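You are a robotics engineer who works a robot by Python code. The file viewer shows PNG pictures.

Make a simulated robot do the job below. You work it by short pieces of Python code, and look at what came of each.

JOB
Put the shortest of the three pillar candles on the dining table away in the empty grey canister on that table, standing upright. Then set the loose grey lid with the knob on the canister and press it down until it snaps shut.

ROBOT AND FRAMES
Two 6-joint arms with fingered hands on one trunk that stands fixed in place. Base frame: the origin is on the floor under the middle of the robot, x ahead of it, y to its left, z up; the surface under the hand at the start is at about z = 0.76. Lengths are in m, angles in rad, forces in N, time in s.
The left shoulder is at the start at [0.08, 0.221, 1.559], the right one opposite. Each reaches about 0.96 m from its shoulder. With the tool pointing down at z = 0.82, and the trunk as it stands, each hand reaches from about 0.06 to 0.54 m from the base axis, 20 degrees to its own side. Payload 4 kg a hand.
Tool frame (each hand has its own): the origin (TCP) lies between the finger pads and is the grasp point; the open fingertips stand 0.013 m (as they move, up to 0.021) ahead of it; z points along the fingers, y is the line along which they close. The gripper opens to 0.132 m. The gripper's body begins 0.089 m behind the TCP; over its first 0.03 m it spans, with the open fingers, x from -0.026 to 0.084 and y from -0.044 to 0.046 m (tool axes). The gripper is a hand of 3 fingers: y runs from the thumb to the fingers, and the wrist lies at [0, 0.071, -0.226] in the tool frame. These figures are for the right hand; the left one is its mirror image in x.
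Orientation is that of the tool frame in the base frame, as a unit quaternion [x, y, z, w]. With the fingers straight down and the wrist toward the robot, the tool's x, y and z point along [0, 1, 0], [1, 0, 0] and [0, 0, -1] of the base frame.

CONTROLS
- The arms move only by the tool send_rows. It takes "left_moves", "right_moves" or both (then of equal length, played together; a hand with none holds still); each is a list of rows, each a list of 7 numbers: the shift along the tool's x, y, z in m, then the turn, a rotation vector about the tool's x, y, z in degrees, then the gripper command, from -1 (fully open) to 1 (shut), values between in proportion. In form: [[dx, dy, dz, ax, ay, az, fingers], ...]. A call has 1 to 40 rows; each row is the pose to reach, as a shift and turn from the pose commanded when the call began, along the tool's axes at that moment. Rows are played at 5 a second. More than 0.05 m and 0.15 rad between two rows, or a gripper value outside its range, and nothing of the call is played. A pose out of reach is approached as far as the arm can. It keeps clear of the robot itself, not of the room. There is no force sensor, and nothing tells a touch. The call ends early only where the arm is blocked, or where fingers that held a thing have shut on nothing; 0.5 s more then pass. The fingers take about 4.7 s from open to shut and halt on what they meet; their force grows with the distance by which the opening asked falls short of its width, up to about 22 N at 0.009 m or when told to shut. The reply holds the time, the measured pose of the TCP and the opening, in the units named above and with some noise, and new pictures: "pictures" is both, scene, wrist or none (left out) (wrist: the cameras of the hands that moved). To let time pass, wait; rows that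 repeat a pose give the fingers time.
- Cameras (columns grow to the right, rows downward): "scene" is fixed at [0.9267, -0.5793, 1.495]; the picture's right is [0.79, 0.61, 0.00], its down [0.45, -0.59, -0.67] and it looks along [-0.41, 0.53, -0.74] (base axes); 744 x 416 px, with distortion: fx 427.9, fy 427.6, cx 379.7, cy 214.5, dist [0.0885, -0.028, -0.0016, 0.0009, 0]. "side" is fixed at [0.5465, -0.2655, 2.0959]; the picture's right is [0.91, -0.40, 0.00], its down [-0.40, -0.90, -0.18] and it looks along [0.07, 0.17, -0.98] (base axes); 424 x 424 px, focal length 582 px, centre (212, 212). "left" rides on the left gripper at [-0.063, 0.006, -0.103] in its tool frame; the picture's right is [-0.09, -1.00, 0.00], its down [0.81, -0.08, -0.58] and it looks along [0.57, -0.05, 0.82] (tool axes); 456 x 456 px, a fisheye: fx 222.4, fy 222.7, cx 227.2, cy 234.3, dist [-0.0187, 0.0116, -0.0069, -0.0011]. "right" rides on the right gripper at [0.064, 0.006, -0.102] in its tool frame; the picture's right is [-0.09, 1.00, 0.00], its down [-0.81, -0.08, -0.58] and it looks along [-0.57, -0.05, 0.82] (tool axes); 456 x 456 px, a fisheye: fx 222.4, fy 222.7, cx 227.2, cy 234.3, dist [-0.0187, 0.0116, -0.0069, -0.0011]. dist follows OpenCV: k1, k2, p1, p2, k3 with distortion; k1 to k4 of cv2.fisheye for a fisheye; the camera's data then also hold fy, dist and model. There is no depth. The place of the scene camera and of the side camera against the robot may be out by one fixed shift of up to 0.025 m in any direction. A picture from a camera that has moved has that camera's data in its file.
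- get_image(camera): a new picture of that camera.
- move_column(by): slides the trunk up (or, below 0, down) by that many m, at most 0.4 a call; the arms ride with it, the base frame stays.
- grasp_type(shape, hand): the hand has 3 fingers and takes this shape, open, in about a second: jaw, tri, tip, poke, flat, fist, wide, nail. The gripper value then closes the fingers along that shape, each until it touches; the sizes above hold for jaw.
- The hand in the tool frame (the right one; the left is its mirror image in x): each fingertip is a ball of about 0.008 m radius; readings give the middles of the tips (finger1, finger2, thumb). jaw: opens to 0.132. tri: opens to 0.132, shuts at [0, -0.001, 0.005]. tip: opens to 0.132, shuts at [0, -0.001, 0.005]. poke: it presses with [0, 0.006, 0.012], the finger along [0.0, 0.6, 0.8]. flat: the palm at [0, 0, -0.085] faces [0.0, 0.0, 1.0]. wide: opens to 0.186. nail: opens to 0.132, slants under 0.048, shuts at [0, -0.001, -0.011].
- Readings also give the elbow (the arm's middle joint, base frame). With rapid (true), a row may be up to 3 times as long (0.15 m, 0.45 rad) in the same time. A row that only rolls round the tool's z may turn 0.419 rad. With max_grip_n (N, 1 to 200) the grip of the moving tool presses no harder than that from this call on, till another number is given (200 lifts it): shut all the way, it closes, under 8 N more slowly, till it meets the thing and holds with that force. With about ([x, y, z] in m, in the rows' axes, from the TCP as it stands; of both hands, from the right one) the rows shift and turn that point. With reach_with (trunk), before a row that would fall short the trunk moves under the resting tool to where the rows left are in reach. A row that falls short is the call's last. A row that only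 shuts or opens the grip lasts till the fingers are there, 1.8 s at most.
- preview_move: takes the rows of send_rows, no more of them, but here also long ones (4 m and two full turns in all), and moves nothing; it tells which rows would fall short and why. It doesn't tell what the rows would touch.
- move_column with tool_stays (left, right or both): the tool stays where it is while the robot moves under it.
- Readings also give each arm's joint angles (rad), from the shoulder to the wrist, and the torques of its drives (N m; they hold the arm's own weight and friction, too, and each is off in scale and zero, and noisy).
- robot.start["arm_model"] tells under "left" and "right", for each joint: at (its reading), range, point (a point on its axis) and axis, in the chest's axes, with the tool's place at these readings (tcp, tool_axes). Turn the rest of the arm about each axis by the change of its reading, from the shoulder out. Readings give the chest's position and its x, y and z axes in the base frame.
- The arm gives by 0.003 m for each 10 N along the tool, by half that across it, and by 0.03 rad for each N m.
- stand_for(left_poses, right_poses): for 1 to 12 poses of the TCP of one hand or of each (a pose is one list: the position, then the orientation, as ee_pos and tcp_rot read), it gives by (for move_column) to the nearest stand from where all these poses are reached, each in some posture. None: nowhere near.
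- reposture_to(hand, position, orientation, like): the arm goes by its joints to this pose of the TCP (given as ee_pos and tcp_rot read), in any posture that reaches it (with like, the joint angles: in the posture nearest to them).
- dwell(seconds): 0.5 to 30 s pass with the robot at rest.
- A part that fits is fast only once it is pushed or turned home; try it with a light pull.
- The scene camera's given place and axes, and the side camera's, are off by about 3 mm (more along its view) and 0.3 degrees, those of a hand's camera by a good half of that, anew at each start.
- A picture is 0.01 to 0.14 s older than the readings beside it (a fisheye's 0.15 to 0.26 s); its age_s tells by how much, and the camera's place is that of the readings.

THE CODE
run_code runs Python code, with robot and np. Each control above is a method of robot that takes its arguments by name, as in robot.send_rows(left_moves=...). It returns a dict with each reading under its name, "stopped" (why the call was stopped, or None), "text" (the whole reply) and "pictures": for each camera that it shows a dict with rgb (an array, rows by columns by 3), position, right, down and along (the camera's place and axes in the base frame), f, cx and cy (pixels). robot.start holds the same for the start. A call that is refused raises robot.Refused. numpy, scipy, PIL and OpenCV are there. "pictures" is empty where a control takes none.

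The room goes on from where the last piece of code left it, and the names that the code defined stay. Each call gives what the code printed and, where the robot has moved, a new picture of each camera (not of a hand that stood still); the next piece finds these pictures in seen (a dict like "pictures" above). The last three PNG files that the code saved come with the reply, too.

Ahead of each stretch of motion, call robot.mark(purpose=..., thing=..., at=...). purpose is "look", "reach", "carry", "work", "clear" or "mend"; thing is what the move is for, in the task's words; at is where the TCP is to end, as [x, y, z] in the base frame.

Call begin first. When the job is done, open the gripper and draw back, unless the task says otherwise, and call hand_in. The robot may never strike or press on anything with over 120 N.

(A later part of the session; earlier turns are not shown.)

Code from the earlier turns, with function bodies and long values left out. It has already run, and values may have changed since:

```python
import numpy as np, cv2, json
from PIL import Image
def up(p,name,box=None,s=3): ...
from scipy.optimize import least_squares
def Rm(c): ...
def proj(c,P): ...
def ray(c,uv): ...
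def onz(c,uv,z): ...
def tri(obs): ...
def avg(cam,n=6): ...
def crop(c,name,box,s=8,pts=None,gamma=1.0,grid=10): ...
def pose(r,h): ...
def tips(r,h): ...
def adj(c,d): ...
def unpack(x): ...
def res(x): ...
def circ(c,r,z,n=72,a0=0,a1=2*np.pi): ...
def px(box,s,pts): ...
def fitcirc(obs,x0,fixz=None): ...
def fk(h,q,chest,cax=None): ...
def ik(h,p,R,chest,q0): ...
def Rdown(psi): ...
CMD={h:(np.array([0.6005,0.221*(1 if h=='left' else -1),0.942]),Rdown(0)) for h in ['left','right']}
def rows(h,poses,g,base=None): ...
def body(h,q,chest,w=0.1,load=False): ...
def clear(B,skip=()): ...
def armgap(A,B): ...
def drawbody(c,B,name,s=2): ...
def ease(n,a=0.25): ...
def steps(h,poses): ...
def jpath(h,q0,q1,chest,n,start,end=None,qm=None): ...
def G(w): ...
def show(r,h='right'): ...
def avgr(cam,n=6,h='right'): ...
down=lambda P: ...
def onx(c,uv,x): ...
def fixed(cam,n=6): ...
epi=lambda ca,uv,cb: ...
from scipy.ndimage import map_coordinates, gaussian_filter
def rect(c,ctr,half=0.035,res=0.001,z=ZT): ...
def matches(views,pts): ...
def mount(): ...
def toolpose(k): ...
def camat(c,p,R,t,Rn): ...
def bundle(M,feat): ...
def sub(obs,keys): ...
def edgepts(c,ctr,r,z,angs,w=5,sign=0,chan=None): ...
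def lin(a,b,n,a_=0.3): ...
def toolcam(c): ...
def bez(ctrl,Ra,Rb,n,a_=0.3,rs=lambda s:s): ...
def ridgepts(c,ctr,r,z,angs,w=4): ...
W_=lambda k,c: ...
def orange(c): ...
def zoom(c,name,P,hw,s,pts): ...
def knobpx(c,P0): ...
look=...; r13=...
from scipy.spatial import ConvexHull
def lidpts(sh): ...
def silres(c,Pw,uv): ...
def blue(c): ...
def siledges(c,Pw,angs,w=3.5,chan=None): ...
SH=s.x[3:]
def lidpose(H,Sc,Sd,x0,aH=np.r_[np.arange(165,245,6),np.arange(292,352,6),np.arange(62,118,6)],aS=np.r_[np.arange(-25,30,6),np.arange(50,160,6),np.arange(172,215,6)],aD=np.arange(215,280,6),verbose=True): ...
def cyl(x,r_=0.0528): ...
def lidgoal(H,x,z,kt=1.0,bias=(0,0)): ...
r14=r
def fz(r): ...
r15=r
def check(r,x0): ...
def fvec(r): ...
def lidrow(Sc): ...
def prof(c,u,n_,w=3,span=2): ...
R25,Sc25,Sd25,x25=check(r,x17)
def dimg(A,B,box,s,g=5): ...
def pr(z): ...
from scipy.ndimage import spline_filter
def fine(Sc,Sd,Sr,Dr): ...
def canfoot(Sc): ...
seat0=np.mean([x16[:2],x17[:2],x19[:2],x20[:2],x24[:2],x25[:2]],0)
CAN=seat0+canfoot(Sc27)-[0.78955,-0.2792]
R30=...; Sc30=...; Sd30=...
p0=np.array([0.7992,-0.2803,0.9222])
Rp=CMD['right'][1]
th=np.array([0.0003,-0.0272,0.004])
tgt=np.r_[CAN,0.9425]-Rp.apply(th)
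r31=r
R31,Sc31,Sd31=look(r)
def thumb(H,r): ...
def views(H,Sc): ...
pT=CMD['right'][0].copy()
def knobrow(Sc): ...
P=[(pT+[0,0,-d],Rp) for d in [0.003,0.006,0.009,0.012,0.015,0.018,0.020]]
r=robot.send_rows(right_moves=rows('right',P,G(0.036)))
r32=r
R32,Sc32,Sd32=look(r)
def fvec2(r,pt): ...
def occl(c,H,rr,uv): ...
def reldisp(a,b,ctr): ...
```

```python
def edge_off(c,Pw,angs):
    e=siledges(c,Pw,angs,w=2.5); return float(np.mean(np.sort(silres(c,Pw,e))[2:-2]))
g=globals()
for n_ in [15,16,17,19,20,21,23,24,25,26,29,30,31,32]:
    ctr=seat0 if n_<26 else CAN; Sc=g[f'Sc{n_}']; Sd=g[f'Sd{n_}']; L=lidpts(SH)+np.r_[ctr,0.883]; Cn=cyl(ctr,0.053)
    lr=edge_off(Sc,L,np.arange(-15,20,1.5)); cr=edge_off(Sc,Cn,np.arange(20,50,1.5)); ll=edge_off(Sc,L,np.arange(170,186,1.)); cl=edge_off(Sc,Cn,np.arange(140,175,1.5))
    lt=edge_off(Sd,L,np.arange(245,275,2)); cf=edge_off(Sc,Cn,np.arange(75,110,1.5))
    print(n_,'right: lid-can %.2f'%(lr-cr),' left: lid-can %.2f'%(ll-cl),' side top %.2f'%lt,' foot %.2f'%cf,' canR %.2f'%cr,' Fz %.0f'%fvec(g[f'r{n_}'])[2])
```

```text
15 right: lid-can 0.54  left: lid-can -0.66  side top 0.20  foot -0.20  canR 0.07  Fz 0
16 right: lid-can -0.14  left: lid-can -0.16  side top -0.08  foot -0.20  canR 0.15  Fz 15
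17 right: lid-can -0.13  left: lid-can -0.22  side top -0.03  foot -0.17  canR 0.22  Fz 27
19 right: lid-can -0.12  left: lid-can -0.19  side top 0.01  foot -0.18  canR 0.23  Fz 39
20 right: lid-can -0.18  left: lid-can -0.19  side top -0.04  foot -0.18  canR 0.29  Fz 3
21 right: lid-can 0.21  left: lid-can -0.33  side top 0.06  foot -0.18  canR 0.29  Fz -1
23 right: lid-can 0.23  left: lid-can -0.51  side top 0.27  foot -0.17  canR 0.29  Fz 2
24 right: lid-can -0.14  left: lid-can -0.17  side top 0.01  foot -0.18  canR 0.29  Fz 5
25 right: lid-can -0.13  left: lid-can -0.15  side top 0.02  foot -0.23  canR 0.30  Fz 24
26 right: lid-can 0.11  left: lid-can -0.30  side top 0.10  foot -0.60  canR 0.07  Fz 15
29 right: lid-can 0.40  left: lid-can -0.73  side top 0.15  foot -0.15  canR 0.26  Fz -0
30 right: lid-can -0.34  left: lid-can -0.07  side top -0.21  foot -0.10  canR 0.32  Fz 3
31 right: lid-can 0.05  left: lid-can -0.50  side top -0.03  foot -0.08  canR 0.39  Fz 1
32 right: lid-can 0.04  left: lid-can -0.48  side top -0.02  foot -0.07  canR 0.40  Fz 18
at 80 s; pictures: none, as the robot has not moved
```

```python
def hm_edges(c,Pw,angs,hw=1.6):
    Q=proj(c,Pw); h=ConvexHull(Q); ctr=(Q.max(0)+Q.min(0))/2; E=h.equations; out=[]
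    ims=[spline_filter(gaussian_filter(c['rgb'][...,k],0.5)) for k in range(3)]
    for a in np.radians(angs):
        d=np.array([np.cos(a),np.sin(a)]); den=E[:,:2]@d; tt=np.where(den>1e-9,-(E[:,:2]@ctr+E[:,2])/np.maximum(den,1e-9),1e9); i=tt.argmin()
        u=ctr+d*tt[i]; n_=E[i,:2]; o=0.; s=np.linspace(-hw,hw,33)
        for it in range(4):
            pr_=np.stack([map_coordinates(I,[u[1]+(s+o)*n_[1],u[0]+(s+o)*n_[0]],order=3,prefilter=False) for I in ims],1)
            v=pr_[0]-pr_[-1]; al=(pr_-pr_[-1])@v/(v@v+1e-6); o=float(np.clip(o+np.trapezoid(al,s)-hw,-1.5,1.5))
        out.append((*(u+o*n_),o,np.linalg.norm(v)))
    return np.array(out)
segs=[('lid',0,-35,-10),('lid',0,-10,10),('lid',0,10,28),('lid',0,160,186),('lid',1,235,275),('can',0,8,30),('can',0,30,52),('can',0,52,80),('can',0,80,110),('can',0,110,140),('can',0,140,172),('can',1,165,205)]
print(' '*3,segs)
for n_ in [16,17,19,20,24,25,26,27,29,30,31,32]:
    ctr=seat0 if n_<26 else CAN; row=[]
    for ob,cam,a0,a1 in segs:
        c_=g[f'{["Sc","Sd"][cam]}{n_}']; e=hm_edges(c_,lidpts(SH)+np.r_[ctr,0.883] if ob=='lid' else cyl(ctr,0.053),np.arange(a0,a1,0.5))
        w=np.minimum(e[:,3],80)**2*(np.abs(e[:,2])<1.4); row.append((w*e[:,2]).sum()/w.sum())
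    print(n_,np.round(row,2))
ims=[cv2.resize(np.clip(g[f'Sc{n_}']['rgb'][285:390,385:480],0,255).astype(np.uint8),None,fx=8,fy=8,interpolation=cv2.INTER_NEAREST) for n_ in (25,32)]
Image.fromarray(np.hstack(ims)).save('a.png')
```

```text
[('lid', 0, -35, -10), ('lid', 0, -10, 10), ('lid', 0, 10, 28), ('lid', 0, 160, 186), ('lid', 1, 235, 275), ('can', 0, 8, 30), ('can', 0, 30, 52), ('can', 0, 52, 80), ('can', 0, 80, 110), ('can', 0, 110, 140), ('can', 0, 140, 172), ('can', 1, 165, 205)]
16 [ 0.   -0.04  0.2   0.37  0.09  0.28  0.13  0.07 -0.17 -0.07  0.06  0.32]
17 [ 0.05  0.06  0.25  0.34  0.14  0.35  0.21  0.1  -0.16 -0.13  0.02  0.32]
19 [ 0.1   0.1   0.31  0.3   0.16  0.35  0.22  0.11 -0.18 -0.16 -0.04  0.29]
20 [ 0.12  0.09  0.31  0.24  0.14  0.41  0.28  0.13 -0.15 -0.2  -0.07  0.27]
24 [ 0.16  0.13  0.31  0.26  0.18  0.38  0.29  0.13 -0.12 -0.21 -0.1   0.29]
25 [ 0.2   0.16  0.37  0.25  0.21  0.41  0.29  0.13 -0.2  -0.26 -0.13  0.25]
26 [ 0.23  0.19  0.14  0.03  0.38  0.34  0.22 -0.31 -0.44 -0.51 -0.01 -0.02]
27 [ 1.    0.73  0.54 -0.02  0.28  0.42  0.44  0.05 -0.1  -0.19  0.05 -0.1 ]
29 [ 0.7   0.71  0.65 -0.09  0.37  0.52  0.43  0.07 -0.09 -0.2   0.05 -0.19]
30 [-0.09 -0.03  0.05  0.18  0.12  0.45  0.5   0.13 -0.04 -0.21  0.01 -0.15]
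31 [ 0.52  0.48  0.44 -0.03  0.22  0.56  0.56  0.19 -0.02 -0.24 -0.02 -0.19]
32 [ 0.54  0.48  0.46 -0.02  0.22  0.6   0.57  0.19 -0.01 -0.24 -0.02 -0.22]
at 80 s; pictures: a.png
```

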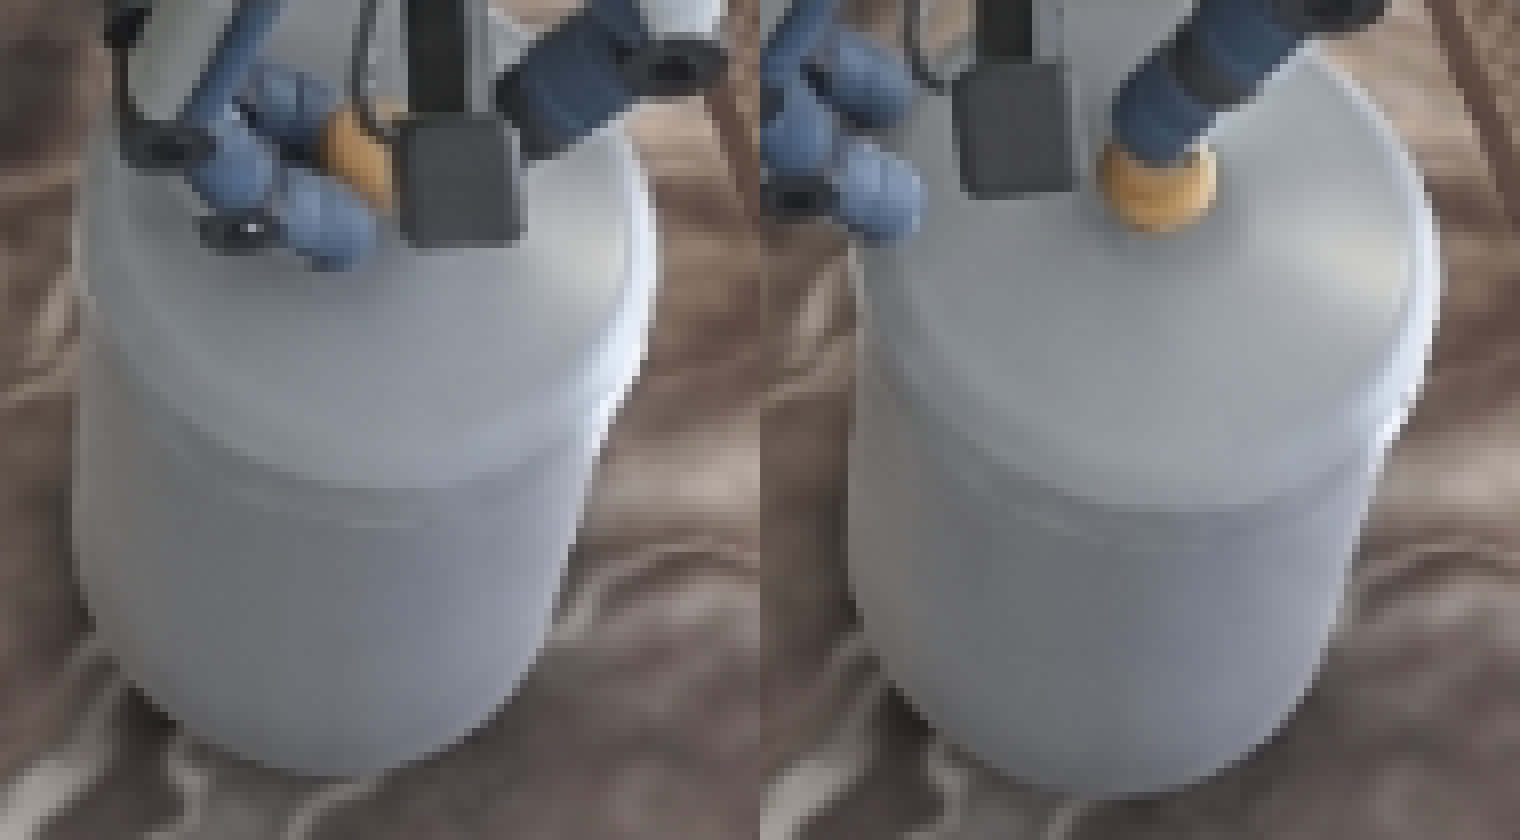

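```python
P=[(pT+[0,0,-d],Rp) for d in [0.0225,0.0255,0.0285,0.0315,0.034,0.035]]
r=robot.send_rows(right_moves=rows('right',P,G(0.036))); CMD['right']=P[-1]; show(r); r33=r
if r['stopped']: print(r['text'])
R33,Sc33,Sd33=look(r); print(fvec2(r,[0,-0.025,0.009]),r['chest axes'][0],fine(Sc33,Sd33,Sc31,Sd31),knobrow(Sc33)); print('thumb',thumb(R33,r),CAN); reldisp(31,33,np.r_[CAN,0.883])
views(R33,Sc33); Image.fromarray(dimg(Sc31,Sc33,(370,240,490,390),7)).save('c.png')
```

```text
t 81.6 stopped None pos [ 0.7736 -0.2945  0.9376] z [ 0.0846  0.0443 -0.9954] psi -139.94 w 0.0353
 tips [[0.0121, 0.0263, 0.0061], [-0.0112, 0.0264, 0.0057], [0.0001, -0.025, 0.0039]] 
 q [0.209, 0.846, 0.0, 1.108, 0.593, -1.421, 2.302] tau [-0.59, -1.67, 0.1, -8.24, -3.42, -1.47, -0.41] chest [-0.0033, 0.003, 1.2795]
tool [ 0.7732 -0.2955  0.937 ] [ 0.0839  0.0451 -0.9955]
[-6.0399  0.663  36.0596] [1.0, -0.0001, 0.003] {'lidR': 0.18, 'lidL': -3.68, 'lidFront': 0.1, 'lidSideTop': -0.04, 'canFoot': 0.06, 'canR': 0.14} 313.24
thumb [ 0.7926 -0.2793  0.9355] [ 0.7948 -0.2812]
31 -> 33 mm,deg [ 0.25  0.07 -0.12 -0.08 -0.01] +- [0.04 0.04 0.14 0.1  0.16] 26
at 82 s; pictures: scene, side, a.png, b.png, c.png
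```

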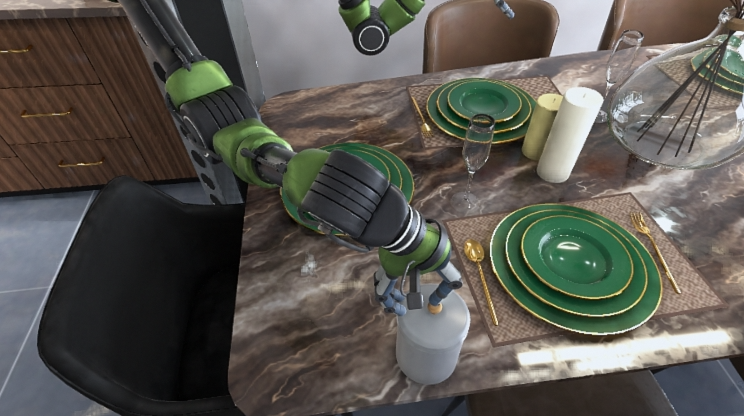

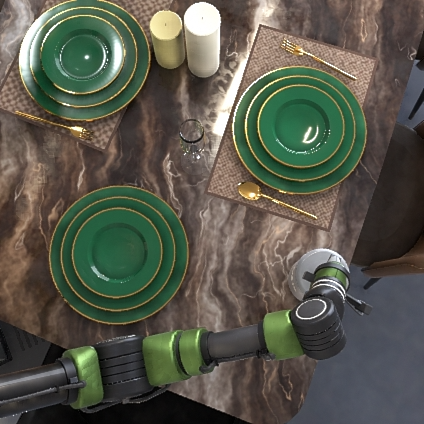

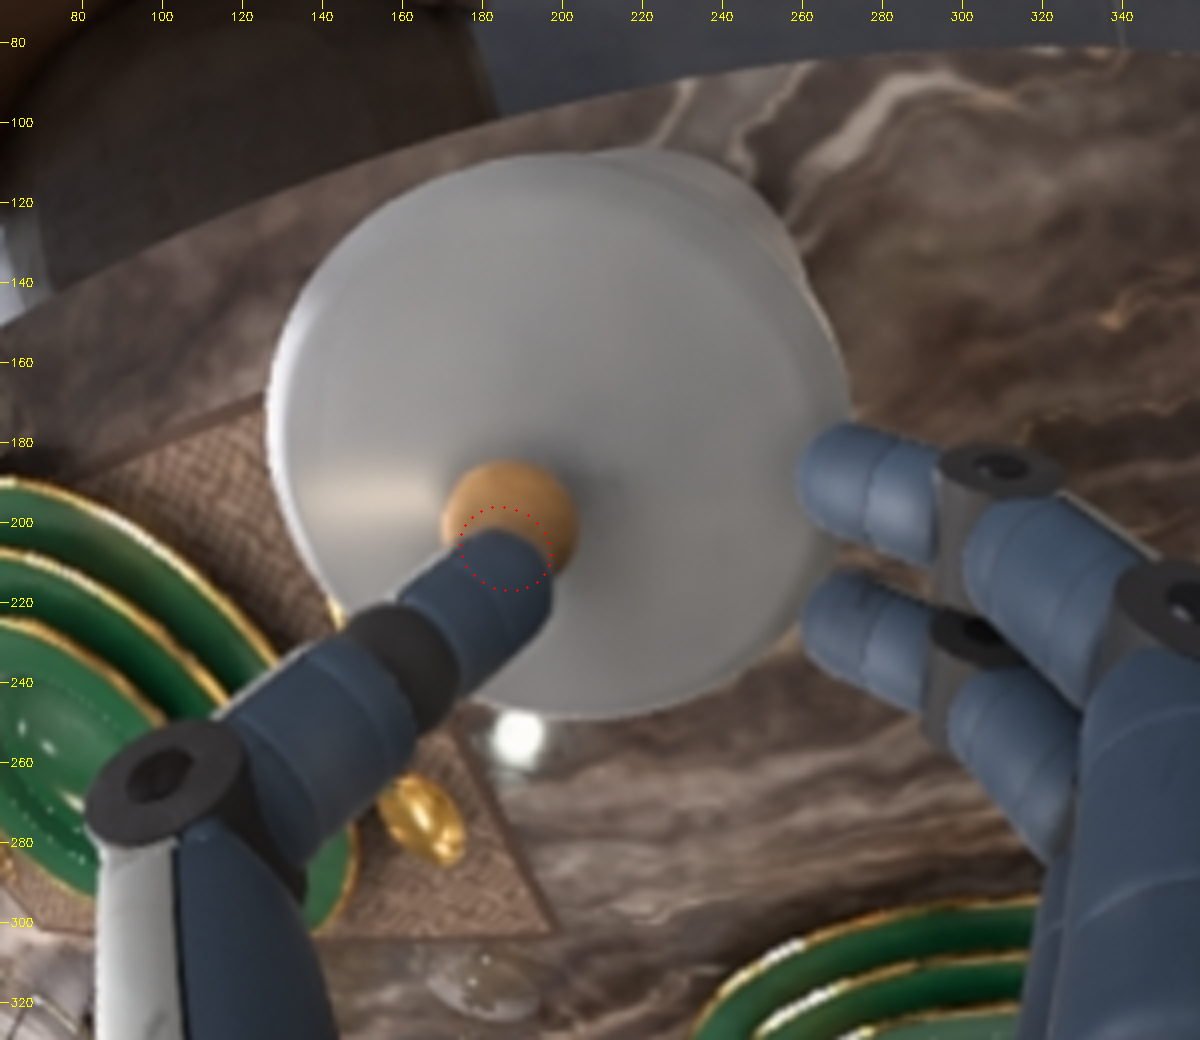

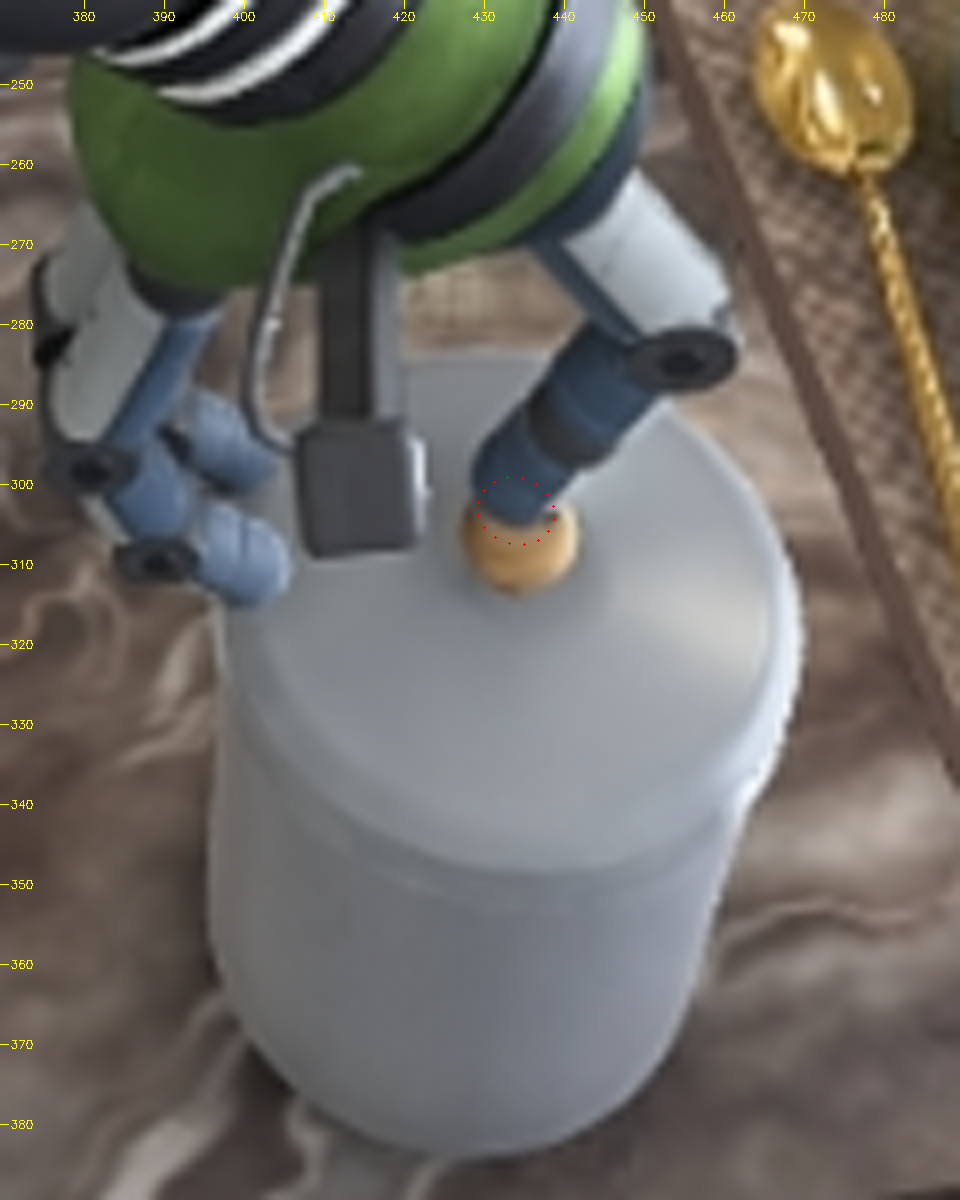

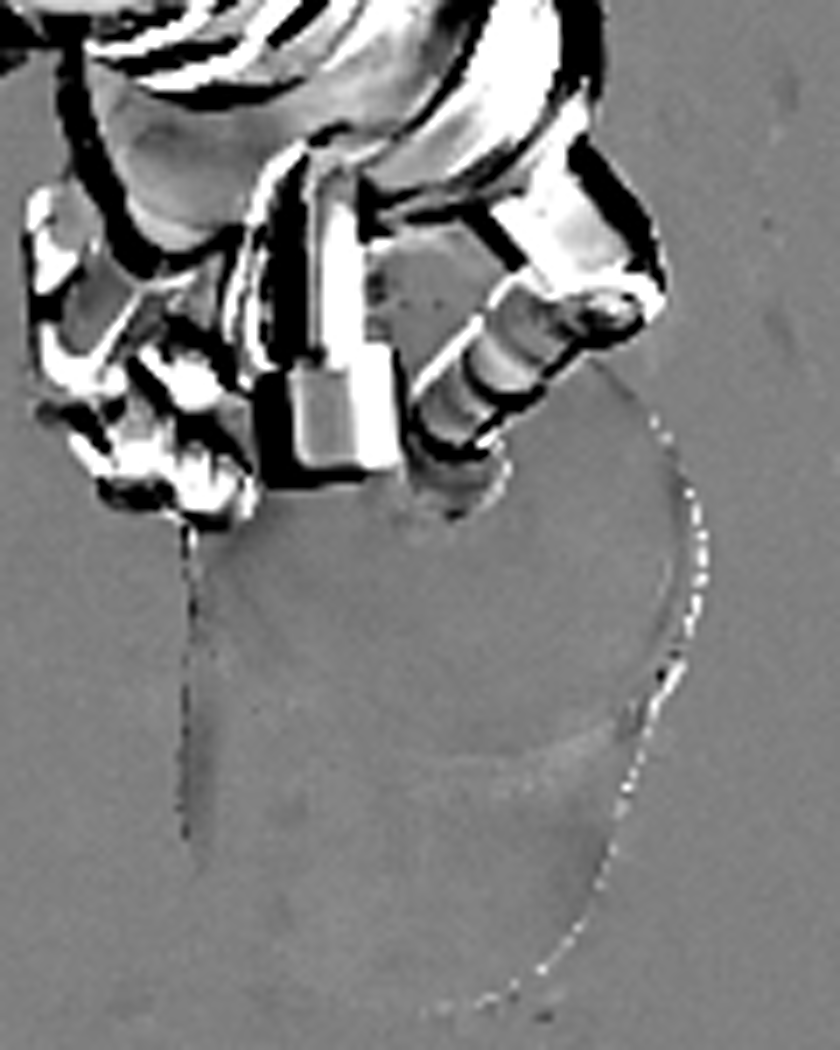

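```python
def ringprof(c,ctr,rad,zs,a0,a1):
    I=spline_filter(c['rgb'].mean(2)); an=np.radians(np.arange(a0,a1,1.0)); out=[]
    for z in zs:
        U=proj(c,np.c_[ctr[0]+rad*np.cos(an),ctr[1]+rad*np.sin(an),np.full(len(an),z)]); out.append(map_coordinates(I,[U[:,1],U[:,0]],order=3,prefilter=False).mean())
    return np.array(out)
def canfit(Sc,ctr):
    e=hm_edges(Sc,cyl(ctr,0.053),np.arange(10,170,0.5)); ok=(np.abs(e[:,2])<1.4)&(e[:,3]>15); e=e[ok]; w=np.minimum(e[:,3],60)/60
    return least_squares(lambda y:w*silres(Sc,cyl(y,0.053),e[:,:2]),ctr,x_scale=0.001,loss='soft_l1',f_scale=0.2).x
zs=np.arange(0.872,0.908,0.0001); sect=[(-130,-95),(-95,-65),(-65,-35),(-35,-5)]
cf25=canfit(Sc25,seat0); ref=[ringprof(Sc25,cf25,0.0553,zs,*s_) for s_ in sect]
from scipy.ndimage import gaussian_filter1d
for n_ in [15,16,17,19,20,21,23,24,25,26,27,29,30,31,32,33]:
    Sc=g[f'Sc{n_}']; cf=canfit(Sc,seat0 if n_<26 else CAN); row=[]
    for s_,rf in zip(sect,ref):
        p_=gaussian_filter1d(ringprof(Sc,cf,0.0553,zs,*s_),10,order=1); q_=gaussian_filter1d(rf,10,order=1)
        ks=np.arange(-50,61); row.append(ks[np.argmax([np.corrcoef(q_[70:-70],p_[70+k:len(p_)-70+k])[0,1] for k in ks])]*0.1)
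    L=lidpts(SH)+np.r_[cf,0.883]; er=[]
    for cam,a0,a1 in [(0,-38,-15),(0,-15,10),(0,10,28),(0,160,186),(1,235,275)]:
        e=hm_edges(g[f'{["Sc","Sd"][cam]}{n_}'],L,np.arange(a0,a1,0.5)); w=np.minimum(e[:,3],80)**2*(np.abs(e[:,2])<1.4); er.append((w*e[:,2]).sum()/w.sum())
    print(n_,(cf*1000).round(2),'front height vs 25 (mm)',np.round(row,1),'edges',np.round(er,2),'Fz %.0f'%fvec(g[f'r{n_}'])[2])
for n_ in [31,32,33]:
    lidpose(g[f'R{n_}'],g[f'Sc{n_}'],g[f'Sd{n_}'],np.r_[CAN,0.8835,0,0],aH=np.r_[np.arange(150,265,5),np.arange(45,100,5)],aS=np.arange(-55,25,5))
```

```text
15 [ 789.62 -279.63] front height vs 25 (mm) [5.7 3.9 2.7 2.5] edges [0.73 0.58 0.42 0.1  0.24] Fz 0
16 [ 789.71 -279.61] front height vs 25 (mm) [ 0.2 -0.1 -0.4  0.4] edges [-0.09 -0.15  0.12  0.46 -0.02] Fz 15
17 [ 789.79 -279.56] front height vs 25 (mm) [ 0.5 -0.2 -0.5 -0.3] edges [-0.11 -0.13  0.09  0.43  0.01] Fz 27
19 [ 789.81 -279.5 ] front height vs 25 (mm) [-0.2  0.   0.   0.3] edges [-0.1  -0.12  0.13  0.47  0.  ] Fz 39
20 [ 789.87 -279.44] front height vs 25 (mm) [-0.3 -0.4 -0.6 -0.2] edges [-0.11 -0.18  0.09  0.47 -0.05] Fz 3
21 [ 789.86 -279.45] front height vs 25 (mm) [2.7 1.9 1.6 2.3] edges [0.54 0.29 0.3  0.36 0.01] Fz -1
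23 [ 789.86 -279.45] front height vs 25 (mm) [3.2 2.1 1.4 1.3] edges [0.5  0.26 0.4  0.16 0.2 ] Fz 2
24 [ 789.88 -279.43] front height vs 25 (mm) [0.1 0.  0.  0.2] edges [-0.13 -0.14  0.07  0.44 -0.02] Fz 5
25 [ 789.87 -279.34] front height vs 25 (mm) [0. 0. 0. 0.] edges [-0.08 -0.14  0.12  0.44 -0.02] Fz 24
26 [ 794.54 -280.19] front height vs 25 (mm) [ 0.5 -0.4 -1.4 -0.3] edges [-0.13 -0.03  0.11  0.25 -0.02] Fz 15
27 [ 794.97 -280.84] front height vs 25 (mm) [4.7 4.1 3.4 2.5] edges [0.82 0.55 0.34 0.19 0.13] Fz -0
29 [ 794.99 -280.82] front height vs 25 (mm) [ 3.1  1.5  0.2 -0.8] edges [0.39 0.48 0.43 0.08 0.2 ] Fz -0
30 [ 795.08 -280.85] front height vs 25 (mm) [-1.7 -0.7 -0.4  0.2] edges [-0.26 -0.3  -0.22  0.09 -0.04] Fz 3
31 [ 795.18 -280.8 ] front height vs 25 (mm) [2.3 1.3 0.2 0.5] edges [0.21 0.13 0.1  0.25 0.02] Fz 1
32 [ 795.2  -280.81] front height vs 25 (mm) [2.4 1.3 0.1 0.2] edges [0.23 0.12 0.1  0.3  0.03] Fz 18
33 [ 795.34 -280.79] front height vs 25 (mm) [ 2.4  1.3  0.1 -0.4] edges [0.18 0.19 0.14 0.2  0.05] Fz 38
lid bottom centre [ 0.7951 -0.2809  0.8804] off [0.3574 0.2867] tilt deg [4.0638 0.0803] rms 0.5482514218590784
lid bottom centre [ 0.7953 -0.2801  0.8836] off [0.5036 1.0227] tilt deg [3.3826 0.1788] rms 0.6567792329688418
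lid bottom centre [ 0.7954 -0.2805  0.8834] off [0.6636 0.6264] tilt deg [2.7233 0.5916] rms 0.7642287583723286
at 82 s; pictures: none, as the robot has not moved
```

```python
CAN=np.array([0.7951,-0.2812]); RD=Rdown(-140)
goal=np.r_[CAN+[0.0016,0.0013],0.9285]
P=[(pT+[0,0,-d],Rp) for d in [0.031,0.024,0.016,0.008,0.001]]+bez([pT,pT+[0,0,0.012],goal+[0,0,0.034],goal+[0,0,0.02],goal],Rp,RD,9,0.3,lambda s:s*1.6)[1:]
for p,R in P[4:]:
    t=p+R.apply(th); print(p,round(float(np.hypot(max(0,np.linalg.norm(t[:2]-CAN)-0.011),max(0,t[2]-0.9295))-0.008),4))
robot.mark(purpose='mend',thing='grey lid with the knob',at=[float(v) for v in goal])
r=robot.send_rows(right_moves=rows('right',P,G(0.036))); CMD['right']=P[-1]; show(r); r34=r
R34,Sc34,Sd34,x34=check(r,np.r_[CAN,0.8845,0,0]); print(fvec(r),r['chest axes'][0])
T=toolcam(R34); u,a=knobpx(T,np.array([0,0.002,0.007])); print('knob in tool',u,a,onz(T,u,R34['tool'][0][2]-0.921))
def state(Sc,Sd):
    cf=canfit(Sc,CAN); row=[]
    for s_,rf in zip(sect,ref):
        p_=gaussian_filter1d(ringprof(Sc,cf,0.0553,zs_,*s_),10,order=1); q_=gaussian_filter1d(rf,10,order=1)
        ks=np.arange(-50,61); row.append(ks[np.argmax([np.corrcoef(q_[70:-70],p_[70+k:len(p_)-70+k])[0,1] for k in ks])]*0.1)
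    L=lidpts(SH)+np.r_[cf,0.883]; er=[]
    for cam,a0,a1 in [(0,-38,-15),(0,-15,10),(0,10,28),(0,160,186),(1,235,275)]:
        e=hm_edges([Sc,Sd][cam],L,np.arange(a0,a1,0.5)); w=np.minimum(e[:,3],80)**2*(np.abs(e[:,2])<1.4); er.append((w*e[:,2]).sum()/w.sum())
    print('can',(cf*1000).round(2),'front height (mm)',np.round(row,1),'edges',np.round(er,2)); return cf,np.array(row)
zs_=np.arange(0.872,0.908,0.0001); state(Sc34,Sd34)
```

```text
[ 0.7736 -0.2984  0.9443] 0.004
[ 0.7761 -0.2964  0.9514] 0.0108
[ 0.7816 -0.292   0.9549] 0.0141
[ 0.788  -0.2869  0.9551] 0.0151
[ 0.7934 -0.2826  0.9509] 0.0144
[ 0.7959 -0.2805  0.9435] 0.012
[ 0.7966 -0.28    0.9356] 0.0103
[ 0.7967 -0.2799  0.9303] 0.0103
[ 0.7967 -0.2799  0.9285] 0.0103
t 84.6 stopped None pos [ 0.7941 -0.2782  0.929 ] z [ 0.0053  0.0019 -1.    ] psi -140.05 w 0.0352
 tips [[0.0121, 0.0263, 0.0061], [-0.0112, 0.0264, 0.0057], [-0.0001, -0.0272, 0.004]] 
 q [0.157, 0.953, 0.0, 0.918, 0.518, -1.388, 2.318] tau [0.31, 17.2, 0.62, 6.4, 0.44, 0.3, -0.09] chest [0.0034, 0.0006, 1.279]
tool [ 0.7951 -0.2781  0.9289] [ 0.0045  0.0017 -1.    ]
cmd [ 0.7967 -0.2799  0.9285] force est [-0.3, 1.3, 1.2]
lid bottom centre [ 0.7962 -0.2793  0.8829] off [1.0741 1.9424] tilt deg [1.0013 1.4123] rms 0.6062558729403612
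can foot [ 0.7967 -0.2793]
[0.0195 0.0866 0.6776] [1.0, 0.0, -0.0031]
knob in tool (np.float64(227.36089494163423), np.float64(205.11867704280155)) 1028 [[ 0.0031 -0.0001  0.0079]]
can [ 796.7  -279.72] front height (mm) [2.  1.2 0.  0.2] edges [ 0.31  0.25  0.34 -0.13  0.21]
at 85 s; pictures: scene, right, left, side, a.png, b.png
```

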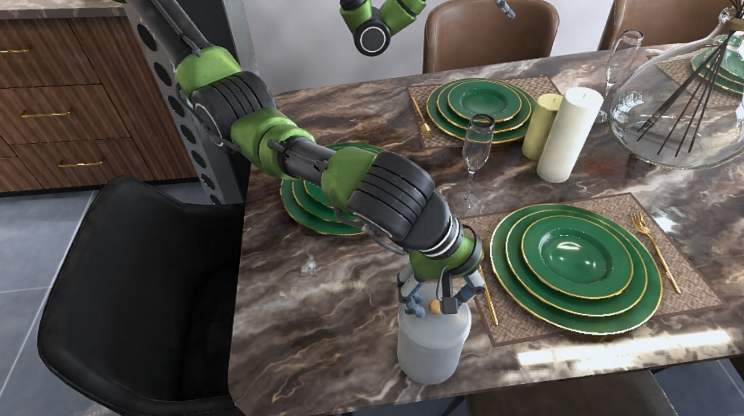

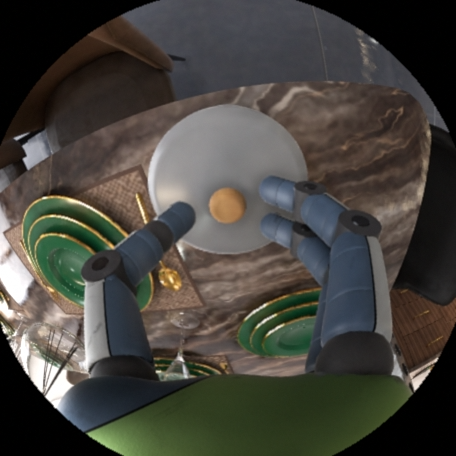

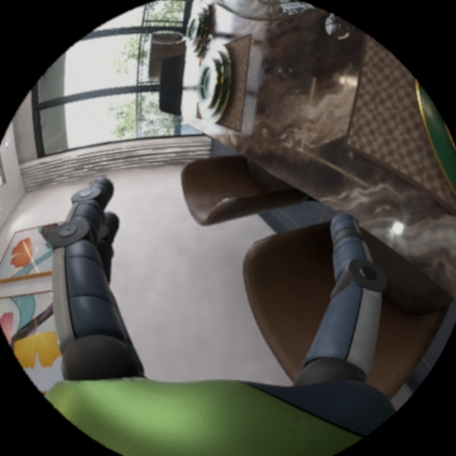

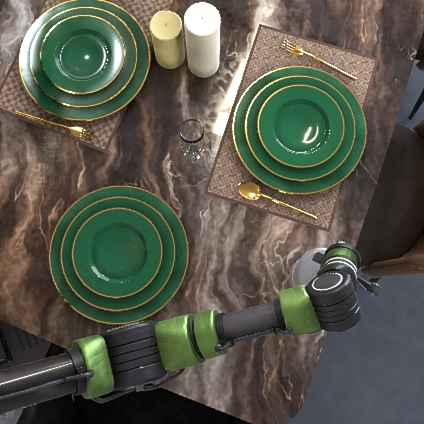

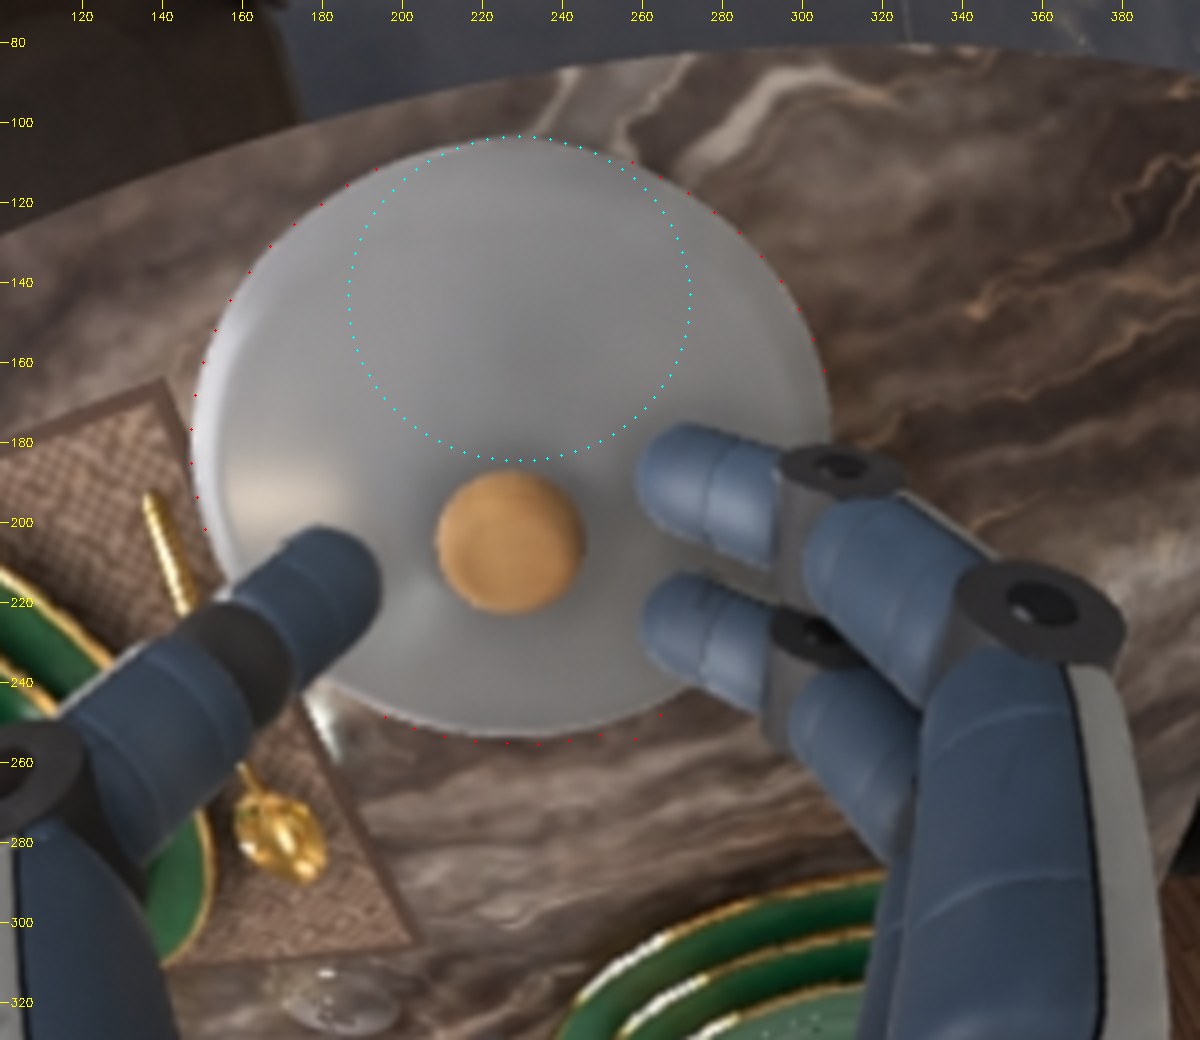

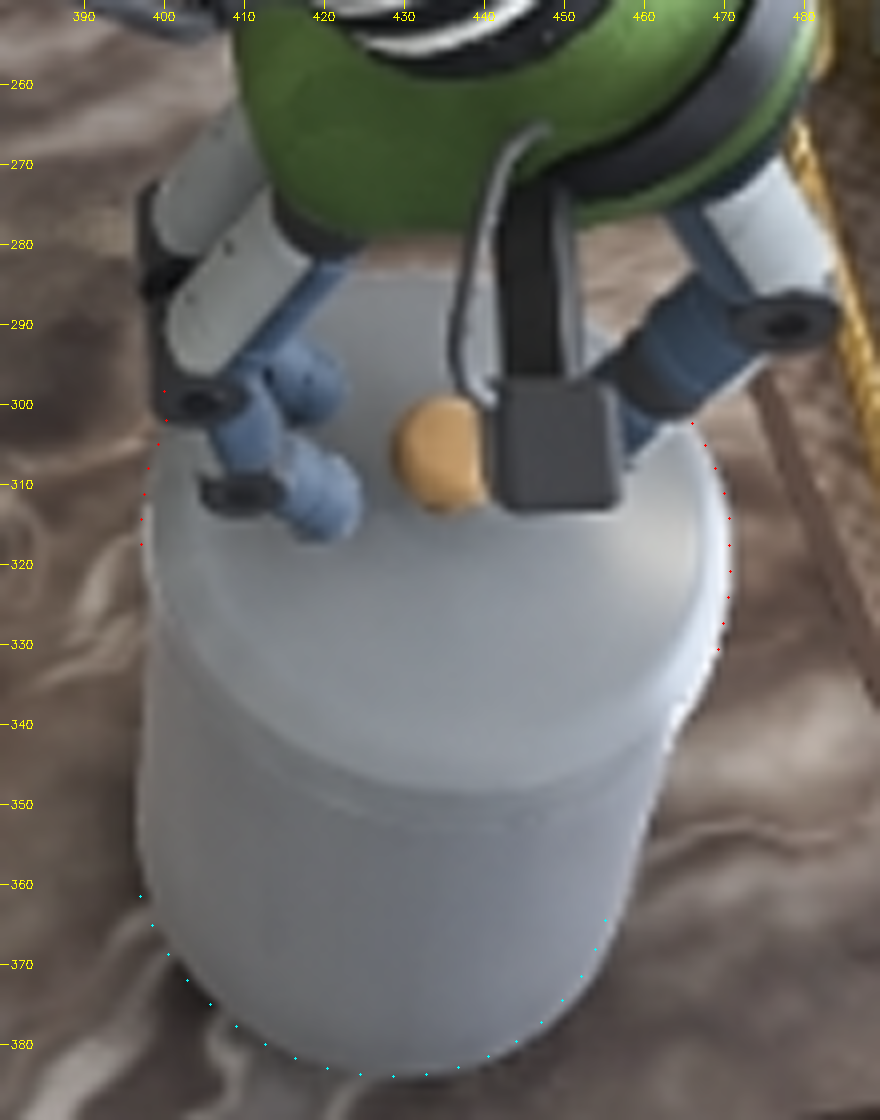

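```python
CAN=np.array([0.7967,-0.2797])+(seat0-cf25); print(CAN)
p0,Rp=R34['tool']; CMD['right']=(p0,Rp); p1=p0+Rp.apply([0.0035,-0.0026,0.0005])
P=[(p0+(p1-p0)*s_,Rp) for s_ in [0.6,1]]
r=robot.send_rows(right_moves=rows('right',P+[P[-1]],[G(0.034),G(0.031),1]),max_grip_n=12); CMD['right']=P[-1]; show(r); r35=r
def check(r,x0,inh=None):
    H,Sc,Sd=look(r); print('cmd',CMD['right'][0],'F',fvec(r).round(1),'chest tilt',r['chest axes'][0][2])
    x0=np.array(x0); x0[2]=H['tool'][0][2]-(inh or INH)
    x,E=lidpose(H,Sc,Sd,x0,aS=np.r_[np.arange(-25,25,5)]); print('in hand',H['tool'][0][2]-x[2]); state(Sc,Sd)
    crop(H,'a.png',(100,70,400,330),s=4,grid=20,pts=[E[0][1]]); crop(Sc,'b.png',(380,250,490,390),s=8,pts=[E[1][1]])
    return H,Sc,Sd,x
INH=0.0435
R35,Sc35,Sd35,x35=check(r,np.r_[CAN,0.8845,0,0])
Image.fromarray(dimg(Sc34,Sc35,(370,240,490,390),7)).save('c.png')
```

```text
[ 0.7965 -0.2802]
t 87.7 stopped None pos [ 0.8003 -0.2791  0.9289] z [ 0.0035  0.0028 -1.    ] psi -140.05 w 0.0114
 tips [[0.0122, 0.0119, 0.0059], [-0.0122, 0.0158, 0.0046], [-0.0003, -0.0117, 0.0035]] 
 q [0.157, 0.97, 0.0, 0.881, 0.52, -1.372, 2.309] tau [-0.24, 17.74, 0.25, 6.83, 0.72, 0.11, 0.2] chest [0.0036, 0.0004, 1.2789]
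tool [ 0.7993 -0.2794  0.9287] [ 0.0031  0.0025 -1.    ]
cmd [ 0.7994 -0.2791  0.9284] F [ 1.3 -0.9 -1. ] chest tilt -0.0032
lid bottom centre [ 0.796  -0.2799  0.8847] off [-0.4261  0.3231] tilt deg [-0.8632  0.2533] rms 0.2715423021302027
in hand 0.04403216485782213
can [ 796.97 -279.57] front height (mm) [1.6 1.2 0.2 0.5] edges [ 0.19  0.05  0.14 -0.06  0.06]
at 88 s; pictures: scene, right, side, a.png, b.png, c.png
```

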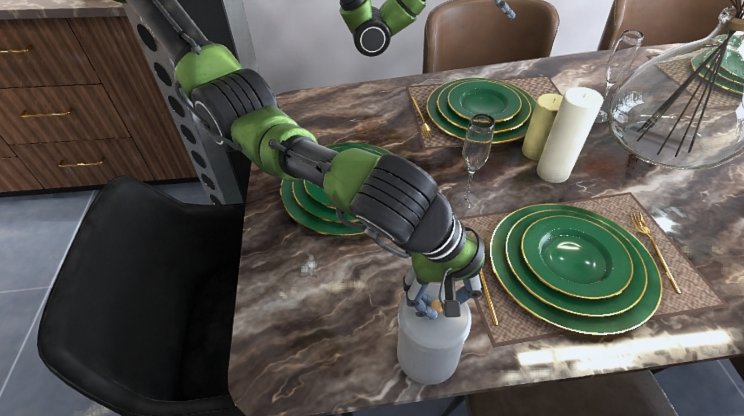

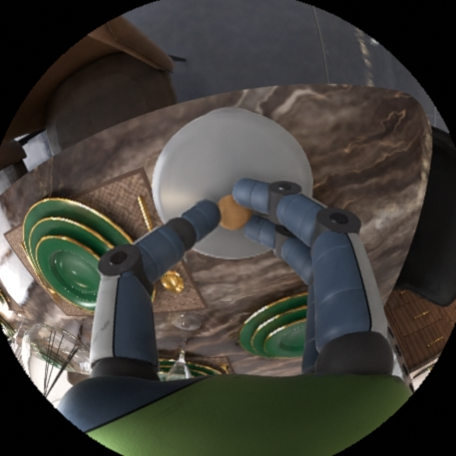

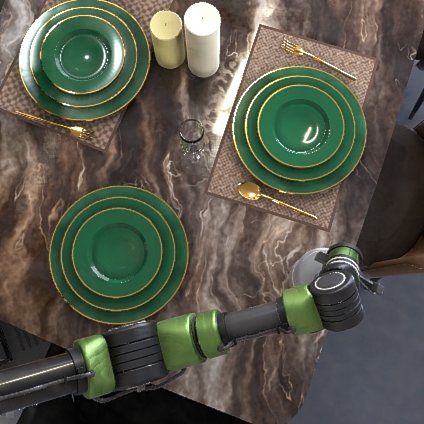

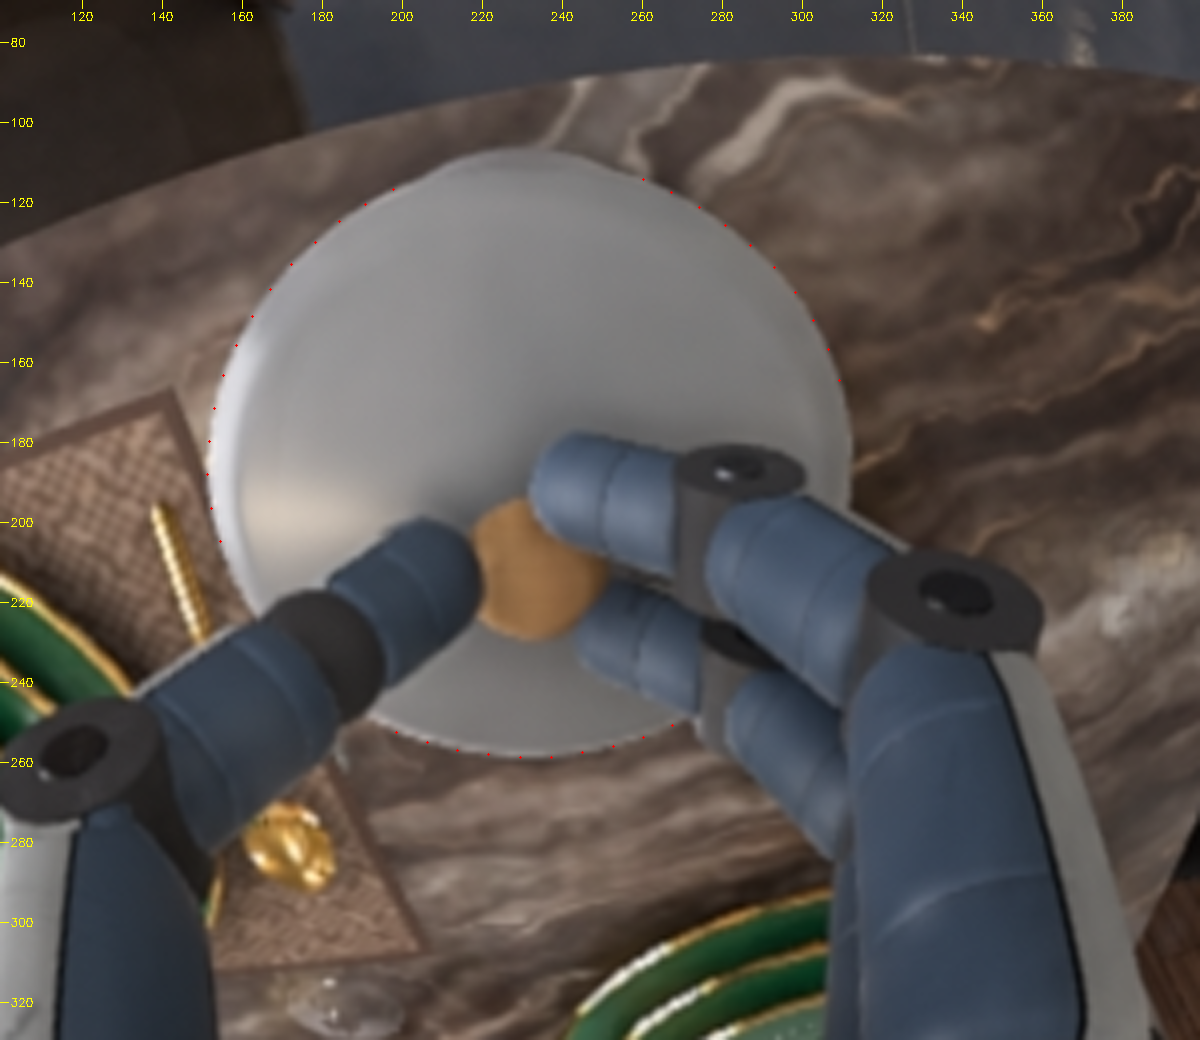

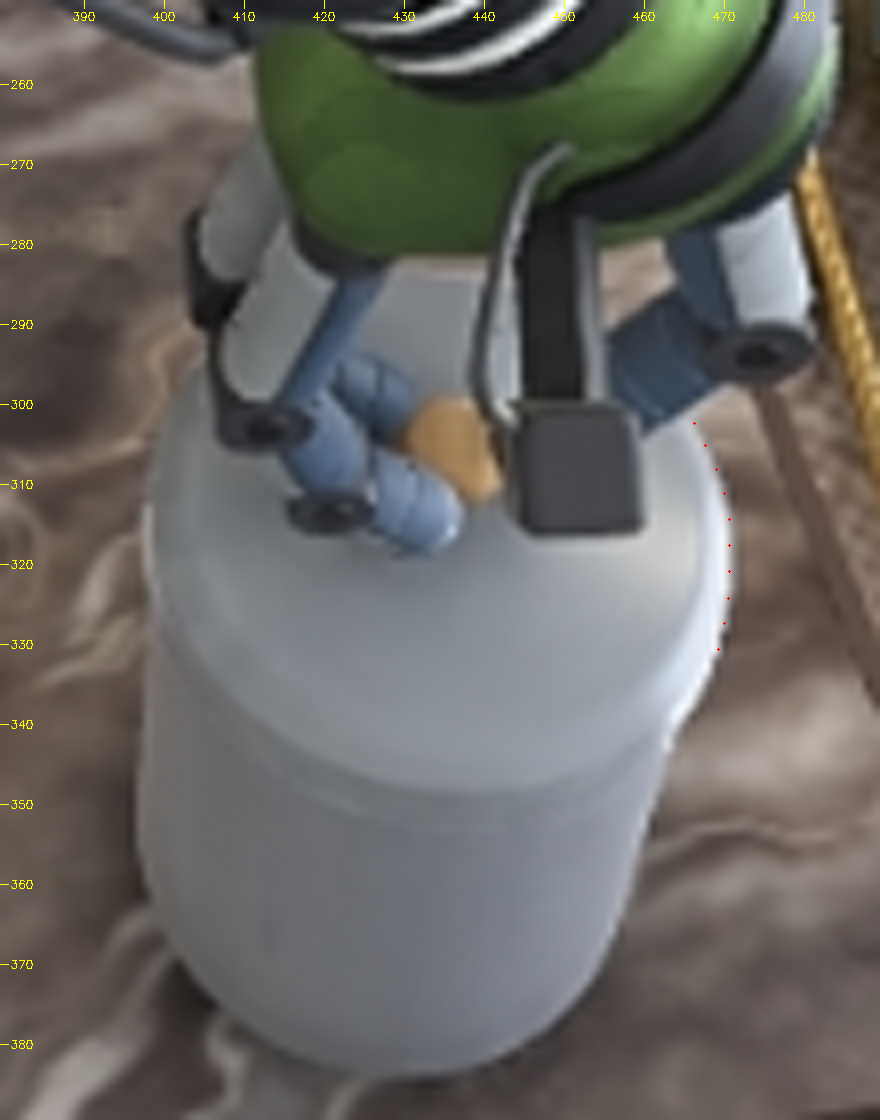

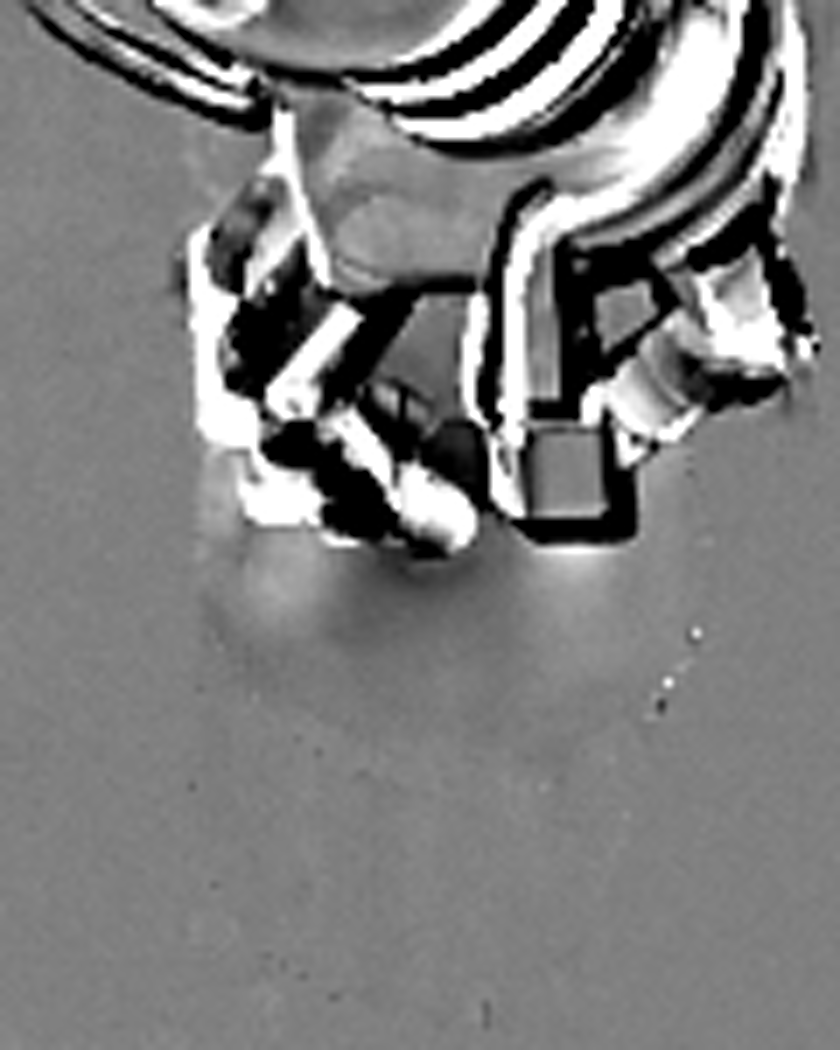

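```python
import inspect
print(CMD['right'][0], CMD['right'][1].as_quat())
print(r35['text'])
```

```text
[ 0.7994 -0.2791  0.9284] [ 0.9061 -0.423   0.0017 -0.0017]
time_s: 87.7
left_ee_pos: [0.4866, 0.6405, 1.0164]
left_tcp_rot: [0.316, 0.775, 0.507, 0.207]
left_grip_width: 0.132
left_shape: jaw
left_fingertips: [[-0.0118, 0.0739, 0.0054], [0.0123, 0.0739, 0.0051], [-0.0004, -0.0752, 0.0036]]
left_joint angles: [0.81, 0.321, 0.0, 2.124, 0.009, -1.983, -0.007]
left_joint torques: [-0.18, 13.53, -0.47, 6.73, 0.07, 0.61, -0.05]
left_elbow: [0.1866, 0.3319, 0.9333]
right_ee_pos: [0.8003, -0.2791, 0.9289]
right_tcp_rot: [0.906, -0.423, 0.001, -0.002]
right_grip_width: 0.0114
right_shape: jaw
right_fingertips: [[0.0122, 0.0119, 0.0059], [-0.0122, 0.0158, 0.0046], [-0.0003, -0.0117, 0.0035]]
right_joint angles: [0.157, 0.97, 0.0, 0.881, 0.52, -1.372, 2.309]
right_joint torques: [-0.24, 17.74, 0.25, 6.83, 0.72, 0.11, 0.2]
right_elbow: [0.4048, -0.2739, 1.0956]
right joints allow a turn about the tool's z of: [0.524, -0.524]
trunk travel left (down, up): [-0.532, 0.308]
chest position: [0.0036, 0.0004, 1.2789]
chest axes: [[1.0, 0.0, -0.0032], [0.0, 1.0, -0.0004], [0.0032, 0.0004, 1.0]]
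at 88 s; pictures: none, as the robot has not moved
```

```python
H,Sc,Sd=look(r35)
crop(H,'a.png',(60,40,440,380),s=3,grid=20); crop(Sc,'b.png',(360,200,510,400),s=6); crop(Sd,'c.png',(230,230,424,424),s=5)
state(Sc,Sd)
print(SH)
```

```text
tool [ 0.7993 -0.2794  0.9287] [ 0.0031  0.0025 -1.    ]
can [ 796.97 -279.57] front height (mm) [1.6 1.2 0.2 0.5] edges [ 0.19  0.05  0.14 -0.06  0.07]
[0.0557 0.0553 0.0138 0.0015]
at 88 s; pictures: a.png, b.png, c.png
```

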